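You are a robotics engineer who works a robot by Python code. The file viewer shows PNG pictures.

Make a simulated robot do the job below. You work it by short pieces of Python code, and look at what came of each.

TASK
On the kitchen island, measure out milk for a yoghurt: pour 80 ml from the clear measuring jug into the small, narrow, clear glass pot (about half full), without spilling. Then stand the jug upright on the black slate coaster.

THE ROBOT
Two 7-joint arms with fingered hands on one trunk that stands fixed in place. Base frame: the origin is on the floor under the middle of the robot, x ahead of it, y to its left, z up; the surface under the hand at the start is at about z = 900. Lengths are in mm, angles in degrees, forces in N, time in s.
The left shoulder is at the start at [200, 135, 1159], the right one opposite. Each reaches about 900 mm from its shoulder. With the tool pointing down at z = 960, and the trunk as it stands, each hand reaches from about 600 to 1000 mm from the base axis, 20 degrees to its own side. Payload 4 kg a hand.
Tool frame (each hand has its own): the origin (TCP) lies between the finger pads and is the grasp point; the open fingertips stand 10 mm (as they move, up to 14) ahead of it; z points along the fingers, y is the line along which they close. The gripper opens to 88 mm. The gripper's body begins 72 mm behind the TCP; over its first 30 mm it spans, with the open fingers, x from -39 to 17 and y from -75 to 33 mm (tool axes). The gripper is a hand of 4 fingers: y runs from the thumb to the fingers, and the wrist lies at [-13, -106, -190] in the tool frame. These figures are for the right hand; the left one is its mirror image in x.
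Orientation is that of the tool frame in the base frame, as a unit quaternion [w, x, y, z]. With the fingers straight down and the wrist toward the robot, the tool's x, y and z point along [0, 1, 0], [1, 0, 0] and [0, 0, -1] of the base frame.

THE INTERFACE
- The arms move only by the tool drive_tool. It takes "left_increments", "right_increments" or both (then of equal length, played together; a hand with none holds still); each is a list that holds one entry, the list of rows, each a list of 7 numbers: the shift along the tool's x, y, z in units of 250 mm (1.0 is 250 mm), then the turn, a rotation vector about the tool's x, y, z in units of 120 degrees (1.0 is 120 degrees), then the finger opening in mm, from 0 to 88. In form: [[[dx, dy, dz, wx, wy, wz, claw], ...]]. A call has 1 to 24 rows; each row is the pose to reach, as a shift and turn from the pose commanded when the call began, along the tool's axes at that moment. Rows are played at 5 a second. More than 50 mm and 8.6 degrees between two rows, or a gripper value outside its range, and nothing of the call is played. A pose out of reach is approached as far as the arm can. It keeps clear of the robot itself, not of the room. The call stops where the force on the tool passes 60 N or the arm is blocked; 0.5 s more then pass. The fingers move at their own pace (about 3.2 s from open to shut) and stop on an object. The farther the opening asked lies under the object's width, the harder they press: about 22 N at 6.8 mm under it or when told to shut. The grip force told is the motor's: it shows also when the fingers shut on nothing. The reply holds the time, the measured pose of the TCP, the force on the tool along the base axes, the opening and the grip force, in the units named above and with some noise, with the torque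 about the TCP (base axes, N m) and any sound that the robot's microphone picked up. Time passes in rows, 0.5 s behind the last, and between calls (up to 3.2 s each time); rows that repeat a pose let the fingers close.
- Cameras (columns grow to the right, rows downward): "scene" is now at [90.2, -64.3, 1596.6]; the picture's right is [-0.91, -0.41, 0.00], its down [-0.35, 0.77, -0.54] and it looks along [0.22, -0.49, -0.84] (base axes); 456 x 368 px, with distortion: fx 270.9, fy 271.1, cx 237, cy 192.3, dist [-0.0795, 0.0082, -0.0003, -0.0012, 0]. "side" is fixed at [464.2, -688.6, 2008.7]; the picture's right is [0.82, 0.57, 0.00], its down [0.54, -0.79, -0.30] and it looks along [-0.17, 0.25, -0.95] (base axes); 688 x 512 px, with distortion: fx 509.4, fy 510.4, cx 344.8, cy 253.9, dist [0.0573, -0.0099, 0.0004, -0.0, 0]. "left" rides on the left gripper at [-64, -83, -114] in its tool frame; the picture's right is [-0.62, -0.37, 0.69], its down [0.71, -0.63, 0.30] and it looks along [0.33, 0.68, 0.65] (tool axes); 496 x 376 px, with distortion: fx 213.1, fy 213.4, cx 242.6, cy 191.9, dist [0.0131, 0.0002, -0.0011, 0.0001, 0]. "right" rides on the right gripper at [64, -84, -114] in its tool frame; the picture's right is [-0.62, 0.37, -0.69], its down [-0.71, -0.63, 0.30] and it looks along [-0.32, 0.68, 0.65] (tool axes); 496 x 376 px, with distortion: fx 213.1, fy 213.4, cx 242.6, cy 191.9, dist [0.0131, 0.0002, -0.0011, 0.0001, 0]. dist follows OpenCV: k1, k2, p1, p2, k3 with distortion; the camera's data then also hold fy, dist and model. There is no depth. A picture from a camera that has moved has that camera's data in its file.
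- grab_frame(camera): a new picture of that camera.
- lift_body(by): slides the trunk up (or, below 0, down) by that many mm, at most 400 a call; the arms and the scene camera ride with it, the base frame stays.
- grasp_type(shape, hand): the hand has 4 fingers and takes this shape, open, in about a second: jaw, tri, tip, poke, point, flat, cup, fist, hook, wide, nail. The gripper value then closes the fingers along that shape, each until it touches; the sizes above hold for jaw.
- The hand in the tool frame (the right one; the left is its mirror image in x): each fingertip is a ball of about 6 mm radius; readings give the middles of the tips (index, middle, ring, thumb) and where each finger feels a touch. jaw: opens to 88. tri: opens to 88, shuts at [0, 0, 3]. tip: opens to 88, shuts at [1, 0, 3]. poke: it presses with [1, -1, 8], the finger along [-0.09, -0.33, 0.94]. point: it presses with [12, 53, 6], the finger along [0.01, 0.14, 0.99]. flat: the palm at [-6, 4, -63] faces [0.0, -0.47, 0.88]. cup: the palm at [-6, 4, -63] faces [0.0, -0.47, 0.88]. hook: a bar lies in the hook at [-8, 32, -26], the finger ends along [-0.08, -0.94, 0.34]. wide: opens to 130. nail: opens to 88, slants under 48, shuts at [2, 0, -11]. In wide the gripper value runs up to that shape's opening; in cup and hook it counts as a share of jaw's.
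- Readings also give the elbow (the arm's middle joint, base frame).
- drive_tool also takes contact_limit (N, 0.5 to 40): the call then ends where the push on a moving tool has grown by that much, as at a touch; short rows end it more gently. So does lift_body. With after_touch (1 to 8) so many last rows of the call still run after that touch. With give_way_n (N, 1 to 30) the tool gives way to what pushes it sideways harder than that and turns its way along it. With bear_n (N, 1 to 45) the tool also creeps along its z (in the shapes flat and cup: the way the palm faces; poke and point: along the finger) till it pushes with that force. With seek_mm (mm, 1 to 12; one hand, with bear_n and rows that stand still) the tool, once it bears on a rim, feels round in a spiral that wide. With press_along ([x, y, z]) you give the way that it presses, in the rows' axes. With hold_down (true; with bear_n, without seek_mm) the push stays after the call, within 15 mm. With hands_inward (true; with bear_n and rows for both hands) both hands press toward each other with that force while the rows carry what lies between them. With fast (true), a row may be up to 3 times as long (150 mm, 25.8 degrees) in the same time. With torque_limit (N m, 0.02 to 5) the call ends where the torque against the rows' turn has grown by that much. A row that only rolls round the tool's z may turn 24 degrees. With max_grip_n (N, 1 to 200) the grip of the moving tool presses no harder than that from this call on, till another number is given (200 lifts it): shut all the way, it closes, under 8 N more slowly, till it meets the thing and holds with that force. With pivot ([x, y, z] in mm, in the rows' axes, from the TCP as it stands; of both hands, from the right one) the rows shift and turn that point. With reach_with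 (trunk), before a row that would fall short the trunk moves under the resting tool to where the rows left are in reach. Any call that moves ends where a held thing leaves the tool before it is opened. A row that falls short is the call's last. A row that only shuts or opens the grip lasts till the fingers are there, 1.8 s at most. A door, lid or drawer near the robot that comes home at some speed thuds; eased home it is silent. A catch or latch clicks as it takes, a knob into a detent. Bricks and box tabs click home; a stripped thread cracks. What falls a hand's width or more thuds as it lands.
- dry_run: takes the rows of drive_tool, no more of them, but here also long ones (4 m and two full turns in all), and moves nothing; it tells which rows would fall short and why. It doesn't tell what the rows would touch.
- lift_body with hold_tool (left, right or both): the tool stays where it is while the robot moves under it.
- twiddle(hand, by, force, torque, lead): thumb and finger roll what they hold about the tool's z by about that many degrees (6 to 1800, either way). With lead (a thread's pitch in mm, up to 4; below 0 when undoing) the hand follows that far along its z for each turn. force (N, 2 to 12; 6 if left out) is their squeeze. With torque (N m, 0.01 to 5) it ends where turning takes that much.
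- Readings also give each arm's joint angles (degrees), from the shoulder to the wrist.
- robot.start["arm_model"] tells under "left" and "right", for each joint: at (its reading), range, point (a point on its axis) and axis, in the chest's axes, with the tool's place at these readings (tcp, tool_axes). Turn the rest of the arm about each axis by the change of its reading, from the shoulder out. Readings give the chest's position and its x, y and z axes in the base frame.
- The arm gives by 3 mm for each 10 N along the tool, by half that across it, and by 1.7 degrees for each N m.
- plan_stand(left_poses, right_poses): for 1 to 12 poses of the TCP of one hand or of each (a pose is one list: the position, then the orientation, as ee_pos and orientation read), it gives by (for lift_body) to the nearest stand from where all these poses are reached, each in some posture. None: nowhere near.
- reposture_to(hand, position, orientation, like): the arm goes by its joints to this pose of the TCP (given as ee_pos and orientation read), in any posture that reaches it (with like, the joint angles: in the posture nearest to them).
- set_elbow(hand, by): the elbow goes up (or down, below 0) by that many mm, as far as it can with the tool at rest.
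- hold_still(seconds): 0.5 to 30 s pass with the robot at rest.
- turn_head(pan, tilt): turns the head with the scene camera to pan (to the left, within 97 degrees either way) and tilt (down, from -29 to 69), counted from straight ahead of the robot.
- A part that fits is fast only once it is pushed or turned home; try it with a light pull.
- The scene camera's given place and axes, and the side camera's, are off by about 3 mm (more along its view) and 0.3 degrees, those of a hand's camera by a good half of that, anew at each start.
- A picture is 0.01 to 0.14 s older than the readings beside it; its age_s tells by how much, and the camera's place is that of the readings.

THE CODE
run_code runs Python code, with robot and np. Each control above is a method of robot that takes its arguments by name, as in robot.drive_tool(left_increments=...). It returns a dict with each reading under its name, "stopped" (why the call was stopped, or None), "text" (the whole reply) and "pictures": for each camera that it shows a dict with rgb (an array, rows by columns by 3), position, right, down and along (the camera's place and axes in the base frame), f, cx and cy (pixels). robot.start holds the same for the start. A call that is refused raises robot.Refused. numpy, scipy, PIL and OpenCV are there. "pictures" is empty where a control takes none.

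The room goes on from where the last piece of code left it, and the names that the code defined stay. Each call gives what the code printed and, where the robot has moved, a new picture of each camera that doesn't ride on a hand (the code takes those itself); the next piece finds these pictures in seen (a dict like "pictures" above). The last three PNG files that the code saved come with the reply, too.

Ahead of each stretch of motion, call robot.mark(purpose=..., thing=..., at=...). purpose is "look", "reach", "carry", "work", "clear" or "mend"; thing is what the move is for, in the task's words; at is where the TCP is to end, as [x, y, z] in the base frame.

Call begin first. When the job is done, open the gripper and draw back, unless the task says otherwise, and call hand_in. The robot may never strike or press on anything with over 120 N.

Request:
begin()

```text
The code runs in /workdir/runs/start0.
t: 0.0
left_ee_pos: [545.0, -92.5, 1277.9]
left_orientation: [0.0, 0.707, 0.707, 0.0]
left_ft_force: [0.0, 0.1, 0.0]
left_ft_torque: [-0.02, 0.03, 0.02]
left_finger_gap: 87.6
left_finger_force: 0.1
left_shape: jaw
left_fingertips: [[-4.8, 48.7, 2.1], [9.7, 49.6, 3.6], [23.1, 50.0, -0.3], [0.1, -50.2, 0.9]]
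left_joint angles: [-42.4, -5.4, -0.3, 111.5, -32.1, 49.5, 58.0]
left_elbow: [202.0, 132.4, 1518.5]
right_ee_pos: [326.4, -514.3, 1234.3]
right_orientation: [0.0, 0.707, 0.707, -0.001]
right_ft_force: [0.5, 0.0, 0.5]
right_ft_torque: [-0.02, 0.03, 0.0]
right_finger_gap: 87.6
right_finger_force: 0.0
right_shape: jaw
right_fingertips: [[4.6, 49.9, 1.0], [-8.8, 50.0, 2.6], [-23.5, 50.2, -0.2], [0.1, -50.0, 0.8]]
right_joint angles: [73.8, 7.3, -14.7, 105.2, 41.3, 71.8, -103.2]
right_elbow: [213.9, -216.9, 1513.0]
trunk travel left (down, up): [-614.0, 156.0]
chest position: [200.7, -0.4, 1158.8]
chest axes: [[1.0, 0.0004, -0.001], [-0.0004, 1.0, 0.0004], [0.001, -0.0004, 1.0]]
head pan, tilt: [-65.8, 57.1]
at 0 s; pictures: scene, side
```

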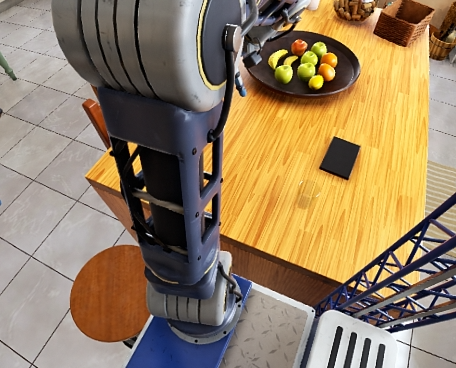

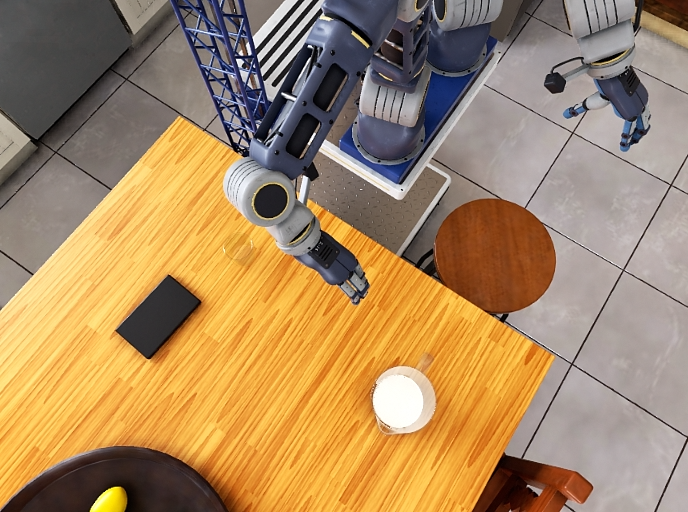

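```python
import cv2, json
from PIL import Image
print(robot.start.keys())
print(robot.start['arm_model'])
P={}
for c in ['scene','side','right','left']:
    r=robot.grab_frame(camera=c)
    P[c]=r['pictures'][c]
    print(c,{k:v for k,v in P[c].items() if k!='rgb'})
def save(img,name,s=2,box=None):
    im=Image.fromarray(np.asarray(img).astype(np.uint8))
    if box: im=im.crop(box)
    im=im.resize((int(im.width*s),int(im.height*s)),Image.BICUBIC)
    im.save(name)
save(P['side']['rgb'],'a.png',2)
save(P['right']['rgb'],'b.png',2)
save(P['scene']['rgb'],'c.png',2.5)
```

```text
dict_keys(['stopped', 'text', 't', 'left_ee_pos', 'left_orientation', 'left_ft_force', 'left_ft_torque', 'left_finger_gap', 'left_finger_force', 'left_shape', 'left_fingertips', 'left_joint angles', 'left_elbow', 'right_ee_pos', 'right_orientation', 'right_ft_force', 'right_ft_torque', 'right_finger_gap', 'right_finger_force', 'right_shape', 'right_fingertips', 'right_joint angles', 'right_elbow', 'trunk travel left (down, up)', 'chest position', 'chest axes', 'head pan, tilt', 'pictures', 'arm_model'])
{'left': {'at': [-42.44, -5.4, -0.32, 111.45, -32.12, 49.49, 58.03], 'range': [[-124.0, 124.0], [-84.0, 118.0], [-147.0, 147.0], [2.0, 147.0], [-164.0, 164.0], [-115.0, 115.0], [-172.0, 172.0]], 'point': [[-1.0, 135.4, -149.6], [-1.1, 135.4, 0.4], [-8.7, 142.4, 108.0], [0.8, 133.8, 362.7], [81.3, 61.0, 370.1], [236.3, -79.1, 310.2], [278.4, -79.1, 254.3]], 'axis': [[-0.001, 0.0004, 1.0], [0.6748, 0.738, 0.0004], [0.0704, -0.0639, -0.9955], [0.6707, 0.7417, -0.0002], [-0.713, 0.6448, 0.2756], [0.6768, 0.53, 0.511], [-0.6025, 0.0, 0.7981]], 'slides': [False, False, False, False, False, False, False], 'tcp': [342.3, -91.8, 120.5], 'tool_axes': [[-0.0004, 1.0, -0.0003], [1.0, 0.0004, 0.0009], [0.0009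, -0.0003, -1.0]]}, 'right': {'at': [73.83, 7.33, -14.66, 105.24, 41.29, 71.83, -103.23], 'range': [[-124.0, 124.0], [-84.0, 118.0], [-147.0, 147.0], [2.0, 147.0], [-164.0, 164.0], [-115.0, 115.0], [-172.0, 172.0]], 'point': [[-1.0, -134.6, -149.5], [-1.1, -134.6, 0.5], [2.6, -147.8, 107.8], [12.3, -215.3, 353.4], [15.2, -323.9, 348.9], [18.3, -525.0, 266.4], [60.5, -525.0, 210.5]], 'axis': [[0.001, -0.0004, -1.0], [0.9604, 0.2786, 0.0008], [0.0346, -0.1222, 0.9919], [0.9991, 0.0284, -0.0314], [0.0144, -0.9251, -0.3795], [0.7769, -0.2286, 0.5866], [0.6025, -0.0003, -0.7981]], 'slides': [False, False, False, False, False, False, False], 'tcp': [124.4, -512.5, 76.7], 'tool_axes': [[-0.0001, 1.0, -0.0004], [1.0, 0.0001, 0.0009], [0.0009, -0.0004, -1.0]]}}
scene {'position': array([  90.2,  -64.3, 1596.6]), 'right': array([-9.117e-01, -4.108e-01,  7.000e-04]), 'down': array([-0.3455,  0.7658, -0.5423]), 'along': array([ 0.2222, -0.4947, -0.8402]), 'f': 270.9, 'cx': 237.0, 'cy': 192.3, 'fy': 271.1, 'dist': array([-0.0795,  0.0082, -0.0003, -0.0012,  0.    ]), 'model': 'radial', 'age_s': 0.053}
side {'position': array([ 464.2, -688.6, 2008.7]), 'right': array([0.8249, 0.5652, 0.    ]), 'down': array([ 0.5386, -0.786 , -0.3035]), 'along': array([-0.1715,  0.2504, -0.9528]), 'f': 509.4, 'cx': 344.8, 'cy': 253.9, 'fy': 510.4, 'dist': array([ 0.0573, -0.0099,  0.0004, -0.    ,  0.    ]), 'model': 'radial', 'age_s': 0.044}
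right {'position': array([ 243. , -448.2, 1349.1]), 'right': array([ 0.3709, -0.6199,  0.6914]), 'down': array([-0.6306, -0.7147, -0.3025]), 'along': array([ 0.6817, -0.3237, -0.6561]), 'f': 213.1, 'cx': 242.6, 'cy': 191.9, 'fy': 213.4, 'dist': array([ 0.0131,  0.0002, -0.0011,  0.0001,  0.    ]), 'model': 'radial', 'age_s': 0.038}
left {'position': array([ 462.1, -156.9, 1391.4]), 'right': array([-0.3679, -0.6196, -0.6933]), 'down': array([-0.6307,  0.7142, -0.3036]), 'along': array([ 0.6833,  0.3256, -0.6535]), 'f': 213.1, 'cx': 242.6, 'cy': 191.9, 'fy': 213.4, 'dist': array([ 0.0131,  0.0002, -0.0011,  0.0001,  0.    ]), 'model': 'radial', 'age_s': 0.038}
at 0 s; pictures: a.png, b.png, c.png
```

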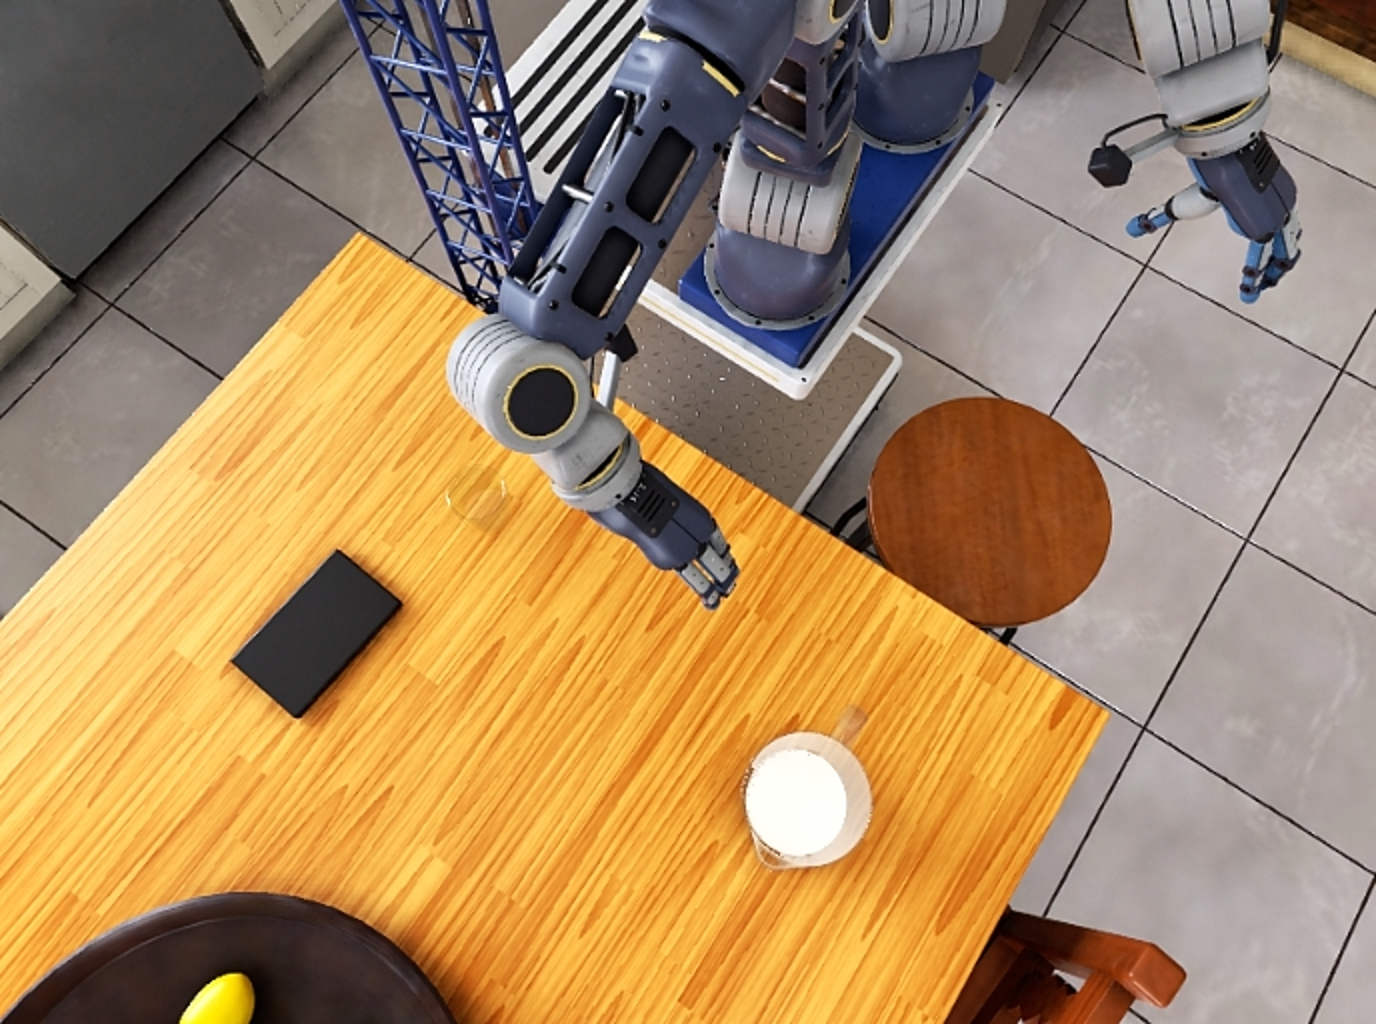

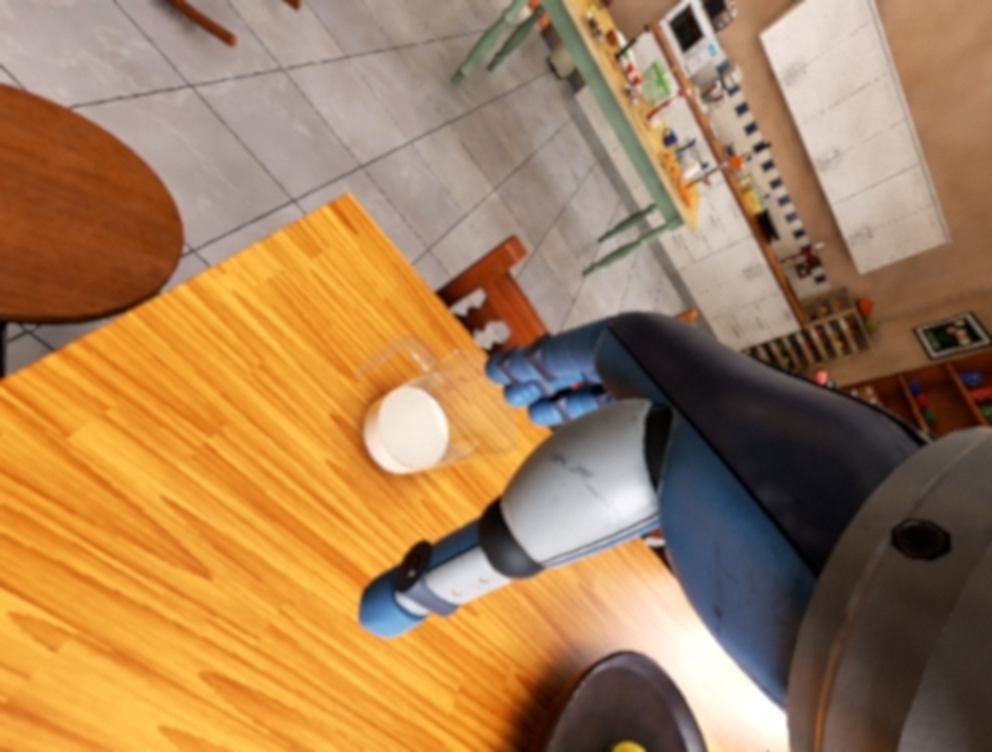

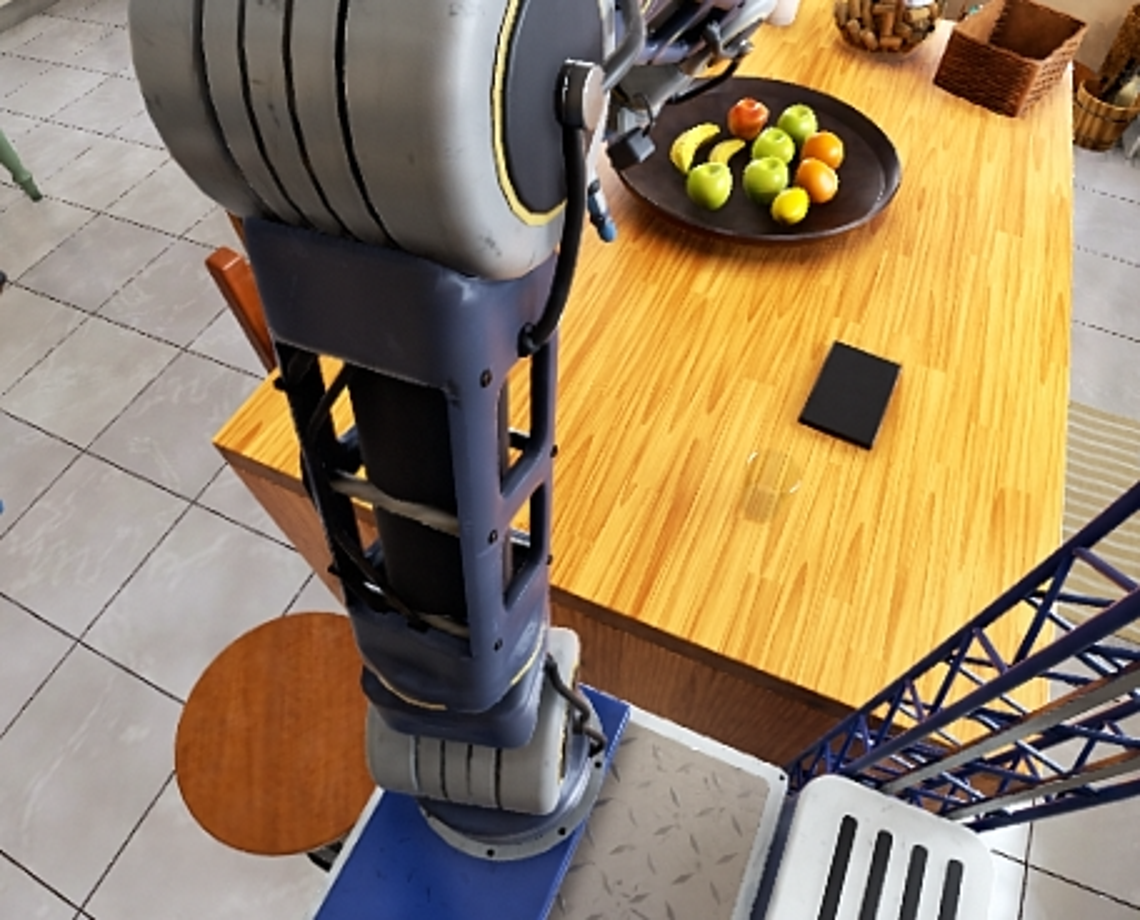

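```python
from scipy.spatial.transform import Rotation as Rot
def K(p): return np.array([[p['f'],0,p['cx']],[0,p.get('fy',p['f']),p['cy']],[0,0,1.]])
def Rc(p): return np.array([p['right'],p['down'],p['along']],float)
def ray(p,u,v):
    x=cv2.undistortPoints(np.array([[[u,v]]],float),K(p),np.array(p['dist'],float))[0,0]
    d=Rc(p).T@np.array([x[0],x[1],1]); return np.array(p['position'],float),d/np.linalg.norm(d)
def onz(p,u,v,z):
    o,d=ray(p,u,v); return o+d*(z-o[2])/d[2]
def proj(p,X):
    X=np.atleast_2d(np.array(X,float)); Xc=(X-np.array(p['position']))@Rc(p).T
    return cv2.projectPoints(Xc,np.zeros(3),np.zeros(3),K(p),np.array(p['dist'],float))[0][:,0]
def tri(obs):
    A=np.zeros((3,3));b=np.zeros(3);L=[]
    for p,u,v in obs:
        o,d=ray(p,u,v);M=np.eye(3)-np.outer(d,d);A+=M;b+=M@o;L.append((o,M))
    X=np.linalg.solve(A,b);return X,[round(np.linalg.norm(M@(X-o)),1) for o,M in L]
def crop(p,box,s,name,curves=(),grid=10,enh=False):
    im=Image.fromarray(np.asarray(p['rgb']).astype(np.uint8)).crop(box)
    im=im.resize((im.width*s,im.height*s),Image.BICUBIC)
    a=np.array(im)
    if enh:
        f=a.astype(float); 
        for c in range(3):
            lo,hi=np.percentile(f[...,c],[0.5,99.7]); f[...,c]=(f[...,c]-lo)/(hi-lo)*255
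        a=np.clip(f,0,255).astype(np.uint8)
    a=np.ascontiguousarray(a)
    if grid:
        for u in range((box[0]//grid+1)*grid,box[2],grid):
            x=int((u-box[0]+.5)*s); cv2.line(a,(x,0),(x,8),(0,0,255),1); cv2.putText(a,str(u),(x-12,22),0,0.4,(0,0,255),1)
        for v in range((box[1]//grid+1)*grid,box[3],grid):
            y=int((v-box[1]+.5)*s); cv2.line(a,(0,y),(8,y),(0,0,255),1); cv2.putText(a,str(v),(10,y+4),0,0.4,(0,0,255),1)
    cols=[(0,0,255),(0,160,0),(255,0,255),(0,200,200),(255,0,0),(0,0,0)]
    for i,X in enumerate(curves):
        uv=proj(p,X)
        for q in uv:
            cv2.circle(a,(int((q[0]-box[0]+.5)*s),int((q[1]-box[1]+.5)*s)),1,cols[i%6],-1)
    Image.fromarray(a).save(name)
np.set_printoptions(precision=2,suppress=True,linewidth=150)
S,C,R0=P['side'],P['scene'],P['right']
# table corner
print(tri([(S,555,356.5),(C,84.5,176.5),(R0,173.5,96)]))
print(tri([(S,169.5,274.5),(C,347.5,178)]), tri([(S,201,302),(C,319.5,168)]), tri([(S,149.5,358),(C,334.3,136)]), tri([(S,115,330),(C,360,146)]))
crop(S,(355,340,455,445),10,'a.png')
crop(R0,(165,155,275,250),10,'b.png')
crop(S,(205,215,275,280),14,'c.png')
```

```text
(array([ 763.85, -329.04,  889.4 ]), [np.float64(1.1), np.float64(1.4), np.float64(1.7)])
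(array([ -25.6 , -659.29,  913.32]), [np.float64(0.5), np.float64(0.5)]) (array([  66.94, -668.44,  904.11]), [np.float64(0.2), np.float64(0.2)]) (array([  56.49, -821.66,  913.5 ]), [np.float64(1.8), np.float64(1.8)]) (array([ -39.94, -817.05,  912.  ]), [np.float64(1.4), np.float64(1.4)])
at 0 s; pictures: a.png, b.png, c.png
```

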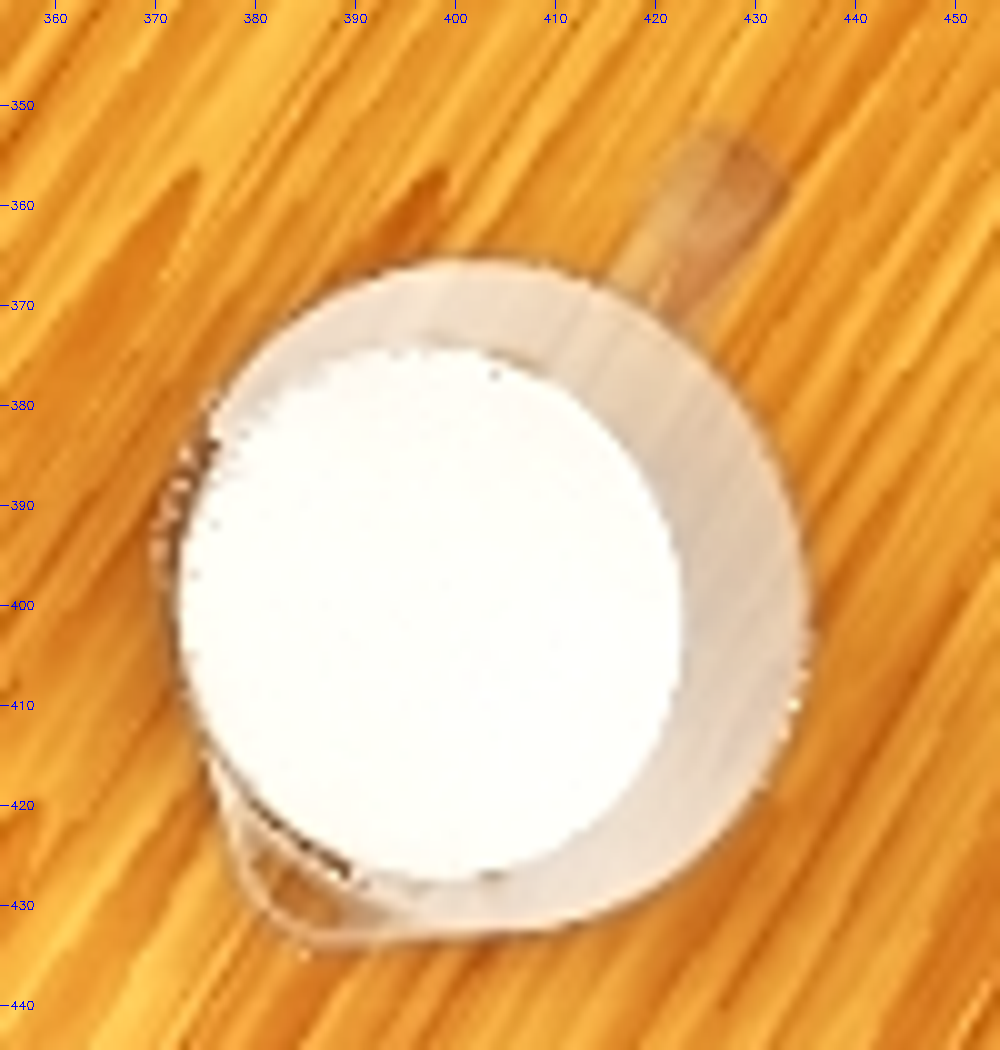

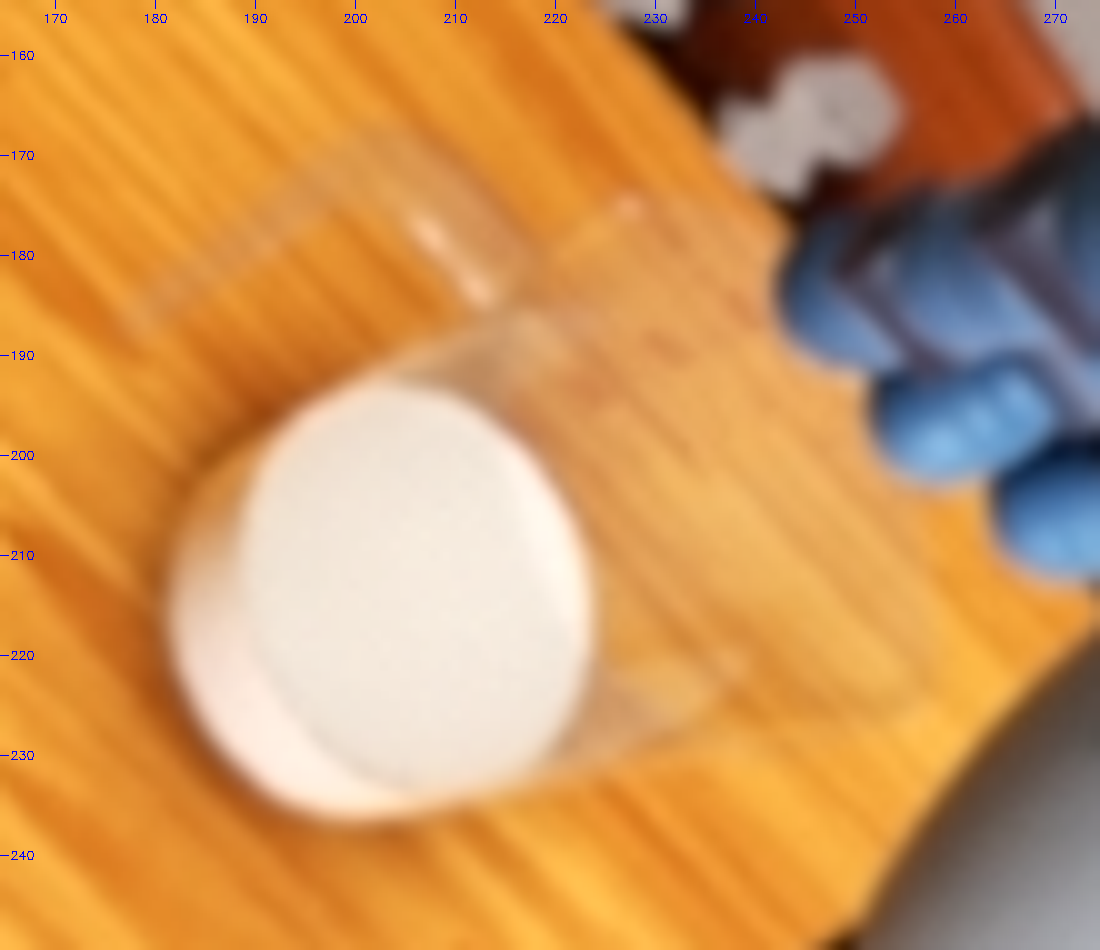

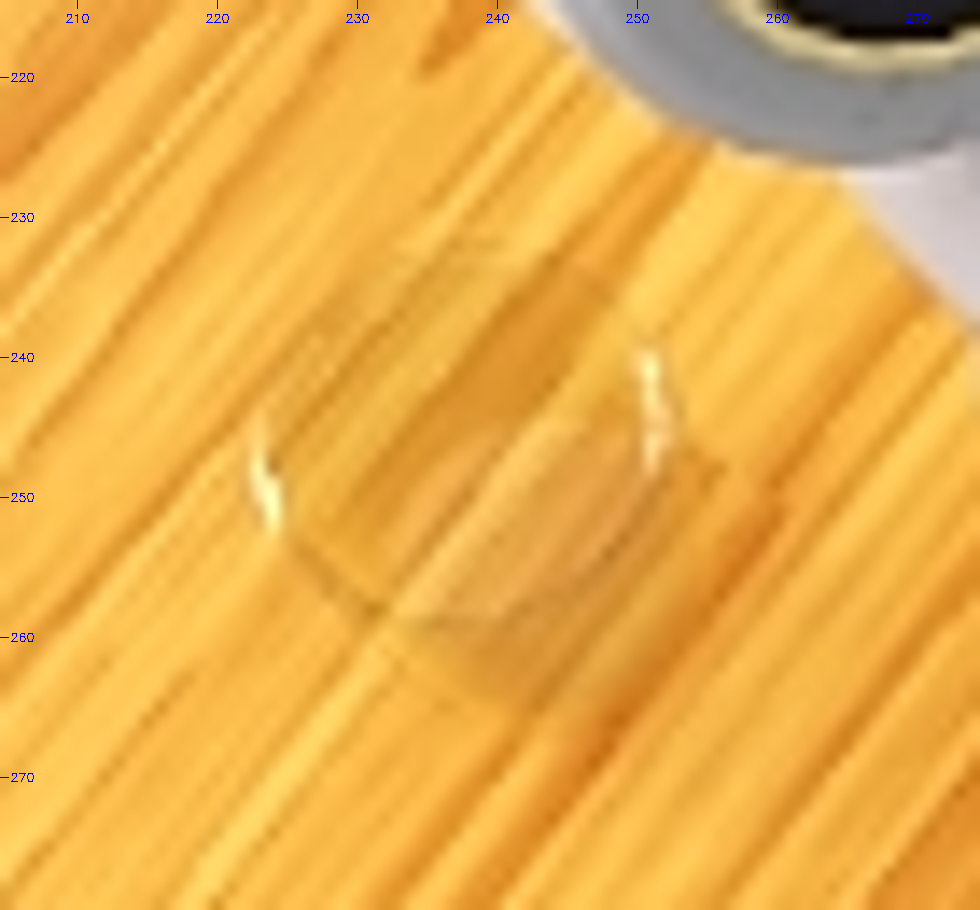

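```python
def grab(c,n=1):
    ps=[robot.grab_frame(camera=c)['pictures'][c] for i in range(n)]
    p=dict(ps[-1]); p['rgb']=np.mean([q['rgb'].astype(float) for q in ps],0)
    for k in ['position','right','down','along']: p[k]=np.mean([q[k] for q in ps],0)
    return p
S=grab('side',6);C=grab('scene',6);R0=grab('right',6);L0=grab('left',6)
print(robot.grab_frame(camera='side')['text'])
crop(C,(285,165,335,220),18,'a.png',enh=True)
crop(R0,(165,155,275,250),10,'b.png',enh=True)
save(L0['rgb'],'c.png',2)
```

```text
taken
at 0 s; pictures: a.png, b.png, c.png
```

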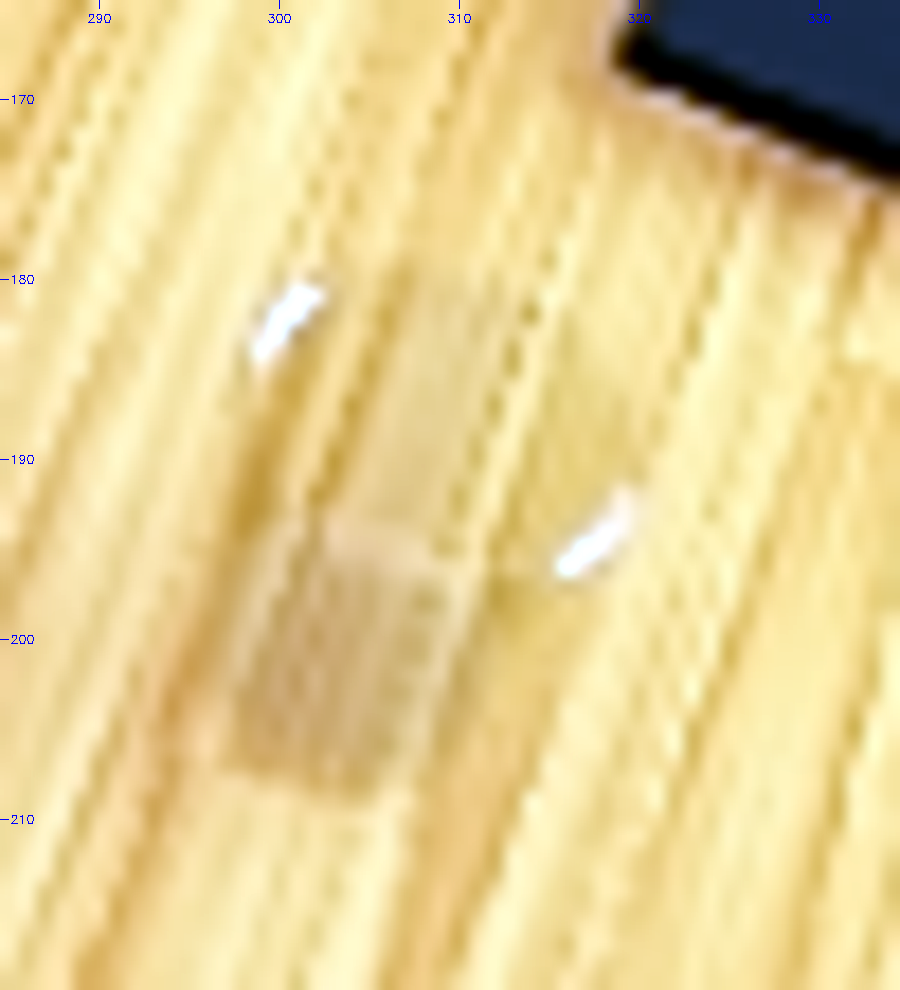

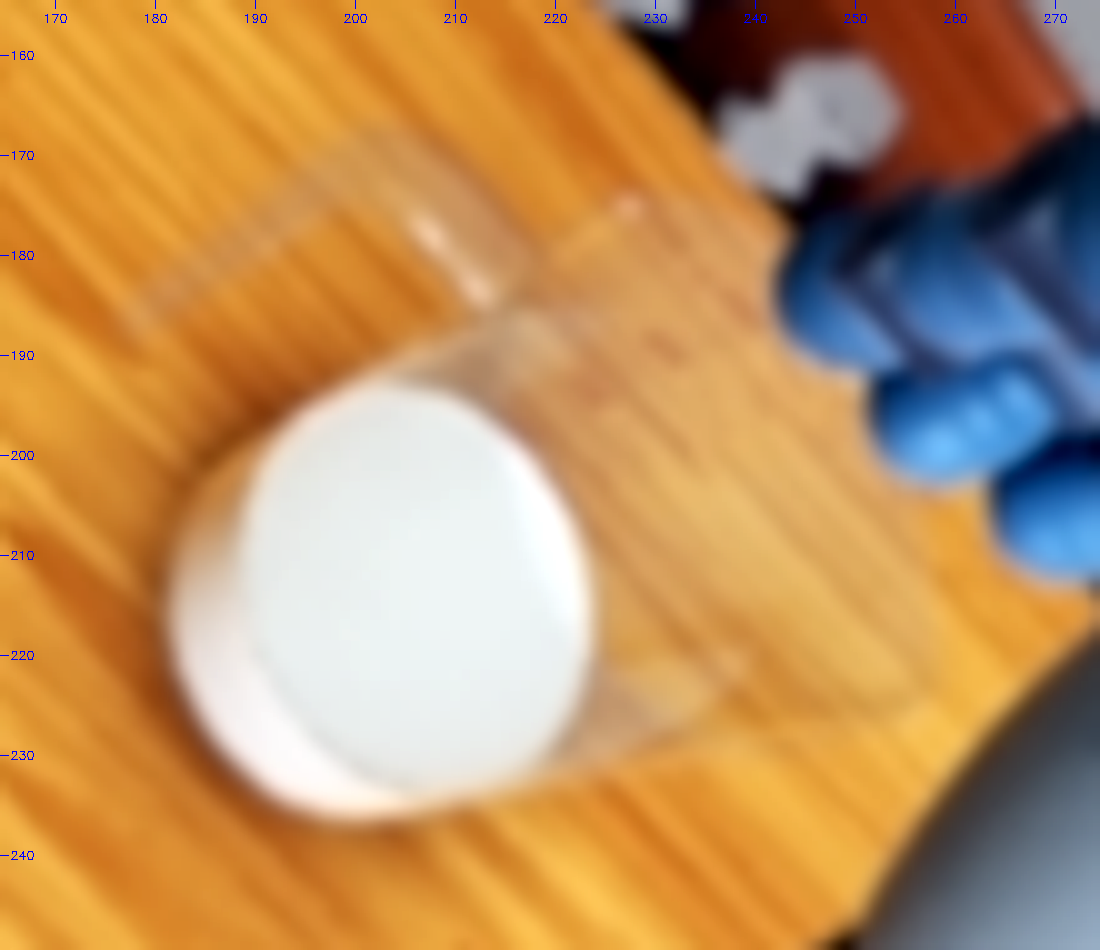

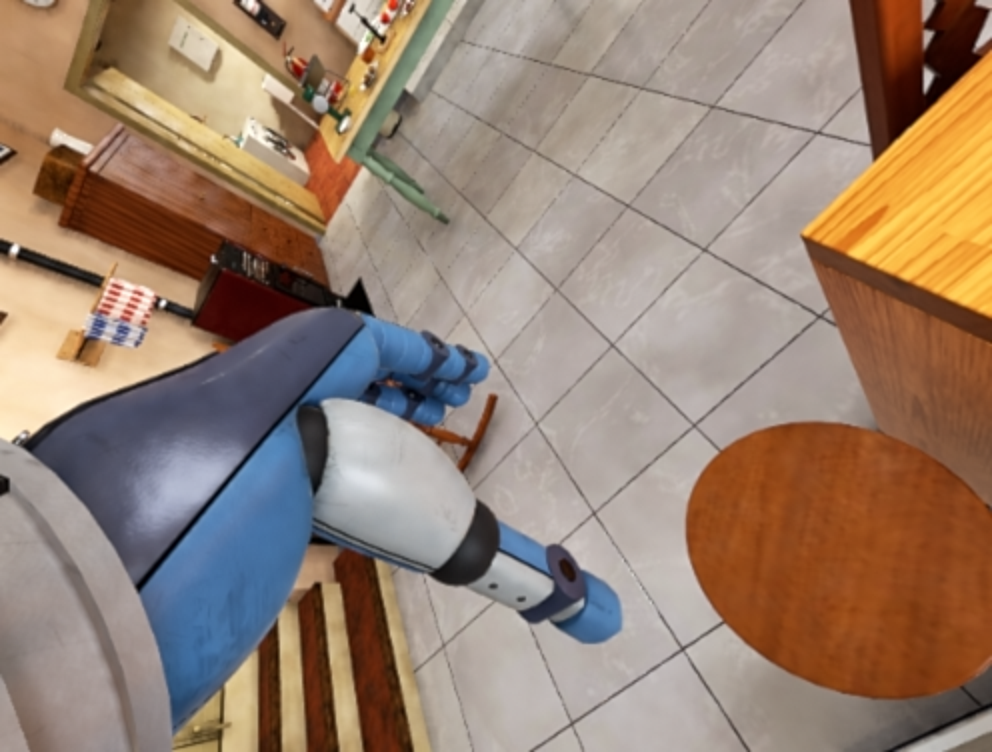

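```python
from scipy.optimize import least_squares
def circ(x,y,z,r,n=90):
    t=np.linspace(0,2*np.pi,n,endpoint=False); return np.c_[x+r*np.cos(t),y+r*np.sin(t),np.full(n,z)]
def fitcirc(obs,x0,fix={}):
    def f(q):
        q=q.copy()
        for k,v in fix.items(): q[k]=v
        out=[]
        for p,pts in obs:
            for u,v in pts:
                X=onz(p,u,v,q[2]); out.append(np.hypot(X[0]-q[0],X[1]-q[1])-q[3])
        return out
    r=least_squares(f,np.array(x0,float)); q=r.x
    for k,v in fix.items(): q[k]=v
    return q,np.round(r.fun,1)
def pc(box,s,pts): return [(box[0]+x/s-.5,box[1]+y/s-.5) for x,y in pts]
bS=(355,340); bR=(165,155)
mS=pc(bS,10,[(430,346),(560,388),(650,485),(683,610),(650,750),(570,843),(450,880),(330,853),(235,775),(180,610)])
mR=pc(bR,10,[(390,388),(480,415),(555,500),(592,610),(570,715),(510,775),(430,793),(320,740),(255,640),(240,560),(270,455),(320,407)])
print('milk',fitcirc([(S,mS),(R0,mR)],[560,-600,930,50]))
print('corner',tri([(S,555,356.5),(C,84.5,176.5),(R0,173.5,96),(L0,400,117.5)]))
print('spout',tri([(S,*pc(bS,10,[(275,925)])[0]),(R0,*pc(bR,10,[(925,705)])[0])]))
print('handle top',tri([(S,*pc(bS,10,[(750,150)])[0]),(R0,*pc(bR,10,[(385,125)])[0])]))
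rS=pc(bS,10,[(480,258),(600,285),(720,365),(790,490),(810,600),(790,740),(720,850),(600,920),(330,298),(240,375)])
for z in [1000,1020,1030,1040]: print(fitcirc([(S,rS)],[560,-600,z,60],{2:z}), onz(S,*pc(bS,10,[(275,925)])[0],z),onz(S,*pc(bS,10,[(755,145)])[0],z-10))
# pot
bP=(205,215)
pS=pc(bP,14,[(255,460),(275,530),(330,585),(400,618),(490,620),(590,570),(650,500),(670,420),(650,345),(560,262),(460,240),(320,320)])
print('pot centre',tri([(S,237.5,245.3),(C,309,188.5)]))
for z in [960,970,980,990]: print(fitcirc([(S,pS)],[100,-560,z,30],{2:z}))
print('pot base',tri([(S,243,254.5),(C,303.5,201)]))
```

```text
milk (array([ 534.18, -600.87,  930.57,   51.07]), array([ 0.4,  0.2,  0.1, -0.5, -0.7,  0.3,  0.4,  0.4,  0.6,  0.1, -0.1,  0.1, -0.9,  0.8,  0.3, -0.8, -0.7, -0.7, -0. ,  0.6,  0.3, -0. ]))
corner (array([ 761.63, -330.37,  892.06]), [np.float64(2.3), np.float64(1.6), np.float64(2.4), np.float64(3.4)])
spout (array([ 531.8 , -672.22, 1039.01]), [np.float64(1.5), np.float64(1.5)])
handle top (array([ 533.49, -503.32, 1030.68]), [np.float64(2.1), np.float64(2.1)])
(array([ 536.89, -597.59, 1000.  ,   61.09]), array([ 0.3, -0.1,  0.6, -0.4, -0.6,  0.1,  0.5, -0.1, -0.1, -0.2])) [ 535.57 -670.36 1000.  ] [ 535.81 -496.32  990.  ]
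(array([ 535.45, -599.39, 1020.  ,   59.88]), array([ 0.3, -0.1,  0.6, -0.4, -0.6,  0.1,  0.5, -0.1, -0.1, -0.2])) [ 534.16 -670.72 1020.  ] [ 534.4  -500.09 1010.  ]
(array([ 534.73, -600.29, 1030.  ,   59.27]), array([ 0.3, -0.1,  0.6, -0.4, -0.6,  0.1,  0.5, -0.1, -0.1, -0.2])) [ 533.45 -670.9  1030.  ] [ 533.7  -501.98 1020.  ]
(array([ 534.01, -601.2 , 1040.  ,   58.67]), array([ 0.3, -0.1,  0.6, -0.4, -0.6,  0.1,  0.5, -0.1, -0.1, -0.2])) [ 532.74 -671.08 1040.  ] [ 533.   -503.87 1030.  ]
pot centre (array([  76.65, -529.28,  968.37]), [np.float64(0.9), np.float64(0.9)])
(array([  72.89, -528.31,  960.  ,   31.21]), array([ 0.8,  0.8, -0.2, -0.2, -0.3, -0.7,  0.2,  0.6,  0.2, -0.3,  0.5, -1.5]))
(array([  76.62, -529.84,  970.  ,   30.91]), array([ 0.8,  0.8, -0.2, -0.2, -0.3, -0.7,  0.2,  0.6,  0.2, -0.3,  0.5, -1.5]))
(array([  80.35, -531.37,  980.  ,   30.62]), array([ 0.8,  0.8, -0.2, -0.2, -0.3, -0.7,  0.2,  0.6,  0.2, -0.3,  0.5, -1.5]))
(array([  84.08, -532.9 ,  990.  ,   30.32]), array([ 0.8,  0.8, -0.1, -0.2, -0.3, -0.7,  0.2,  0.6,  0.2, -0.3,  0.5, -1.5]))
pot base (array([  76.76, -528.9 ,  901.2 ]), [np.float64(2.3), np.float64(2.3)])
at 0 s; pictures: none, as the robot has not moved
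```

```python
def onx(p,u,v,x):
    o,d=ray(p,u,v); return o+d*(x-o[0])/d[0]
for q in [(135,335),(250,235),(385,135),(440,215),(510,290)]:
    print(q,onx(R0,*pc(bR,10,[q])[0],533.5))
AM=robot.start['arm_model']['right']
at=np.array(AM['at']);rng=np.array(AM['range']);pts=np.array(AM['point']);axs=np.array(AM['axis']);axs/=np.linalg.norm(axs,axis=1)[:,None]
tcp0=np.array(AM['tcp']);T0=np.array(AM['tool_axes']).T
def fk(q,chest=(200.7,-0.4,1158.8)):
    R=np.eye(3);t=np.zeros(3);J=[]
    for i in range(7):
        J.append(R@pts[i]+t+chest)
        Ri=Rot.from_rotvec(axs[i]*np.radians(q[i]-at[i])).as_matrix()
        t=R@(pts[i]-Ri@pts[i])+t;R=R@Ri
    return R@tcp0+t+chest,R@T0,np.array(J)
print(fk(at))
def ik(p,R,q0,dz=0,w=0.02):
    ch=np.array([200.7,-0.4,1158.8+dz])
    def f(q):
        a,b,_=fk(q,ch)
        lim=np.maximum(0,q-(rng[:,1]-12))+np.maximum(0,(rng[:,0]+12)-q)
        return np.r_[a-p,np.degrees(Rot.from_matrix(b@R.T).as_rotvec())*4,w*(q-q0),0.15*lim]
    r=least_squares(f,np.clip(q0,rng[:,0]+1,rng[:,1]-1),bounds=(rng[:,0],rng[:,1]))
    return r.x,np.linalg.norm(r.fun[:6])
crop(S,(100,260,220,370),8,'a.png')
crop(C,(305,125,375,190),14,'b.png')
crop(S,(150,0,400,320),4,'c.png',grid=20)
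# mast
for (u,v) in [(172,0),(240,0),(232,148),(265,100)]:
    print((u,v),[onz(S,u,v,z)[:2] for z in (800,1000,1200,1400)])
for (u,v) in [(456,194),(316,308),(456,318),(390,330)]:
    print((u,v),[onz(C,u,v,z)[:2] for z in (800,1000,1200,1400)])
```

```text
(135, 335) [ 533.5  -509.73  919.  ]
(250, 235) [ 533.5  -504.85  976.47]
(385, 135) [ 533.5  -502.89 1030.  ]
(440, 215) [ 533.5  -522.57 1026.12]
(510, 290) [ 533.5  -543.71 1026.55]
(array([ 325.1, -512.9, 1235.5]), array([[-0.,  1.,  0.],
       [ 1.,  0., -0.],
       [-0.,  0., -1.]]), array([[ 199.7, -135. , 1009.3],
       [ 199.6, -135. , 1159.3],
       [ 203.3, -148.2, 1266.6],
       [ 213. , -215.7, 1512.2],
       [ 215.9, -324.3, 1507.7],
       [ 219. , -525.4, 1425.2],
       [ 261.2, -525.4, 1369.3]]))
(172, 0) [array([-601.62,  -18.27]), array([-425.26, -129.19]), array([-248.9 , -240.11]), array([ -72.55, -351.02])]
(240, 0) [array([-441.94,   94.88]), array([-292.  ,  -34.76]), array([-142.06, -164.4 ]), array([   7.87, -294.04])]
(232, 148) [array([-166.51, -297.3 ]), array([ -62.15, -362.05]), array([  42.21, -426.79]), array([ 146.58, -491.54])]
(265, 100) [array([-182.85, -130.44]), array([ -75.79, -222.79]), array([  31.28, -315.15]), array([ 138.35, -407.51])]
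(456, 194) [array([-440.51, -859.31]), array([-307.27, -659.71]), array([-174.02, -460.11]), array([ -40.78, -260.51])]
(316, 308) [array([ -58.51, -273.62]), array([ -21.17, -221.07]), array([  16.16, -168.51]), array([  53.5 , -115.96])]
(456, 318) [array([-446.49, -401.24]), array([-311.74, -316.65]), array([-177.  , -232.05]), array([ -42.25, -147.46])]
(390, 330) [array([-265.76, -296.87]), array([-176.39, -238.48]), array([ -87.02, -180.09]), array([   2.35, -121.7 ])]
at 0 s; pictures: a.png, b.png, c.png
```

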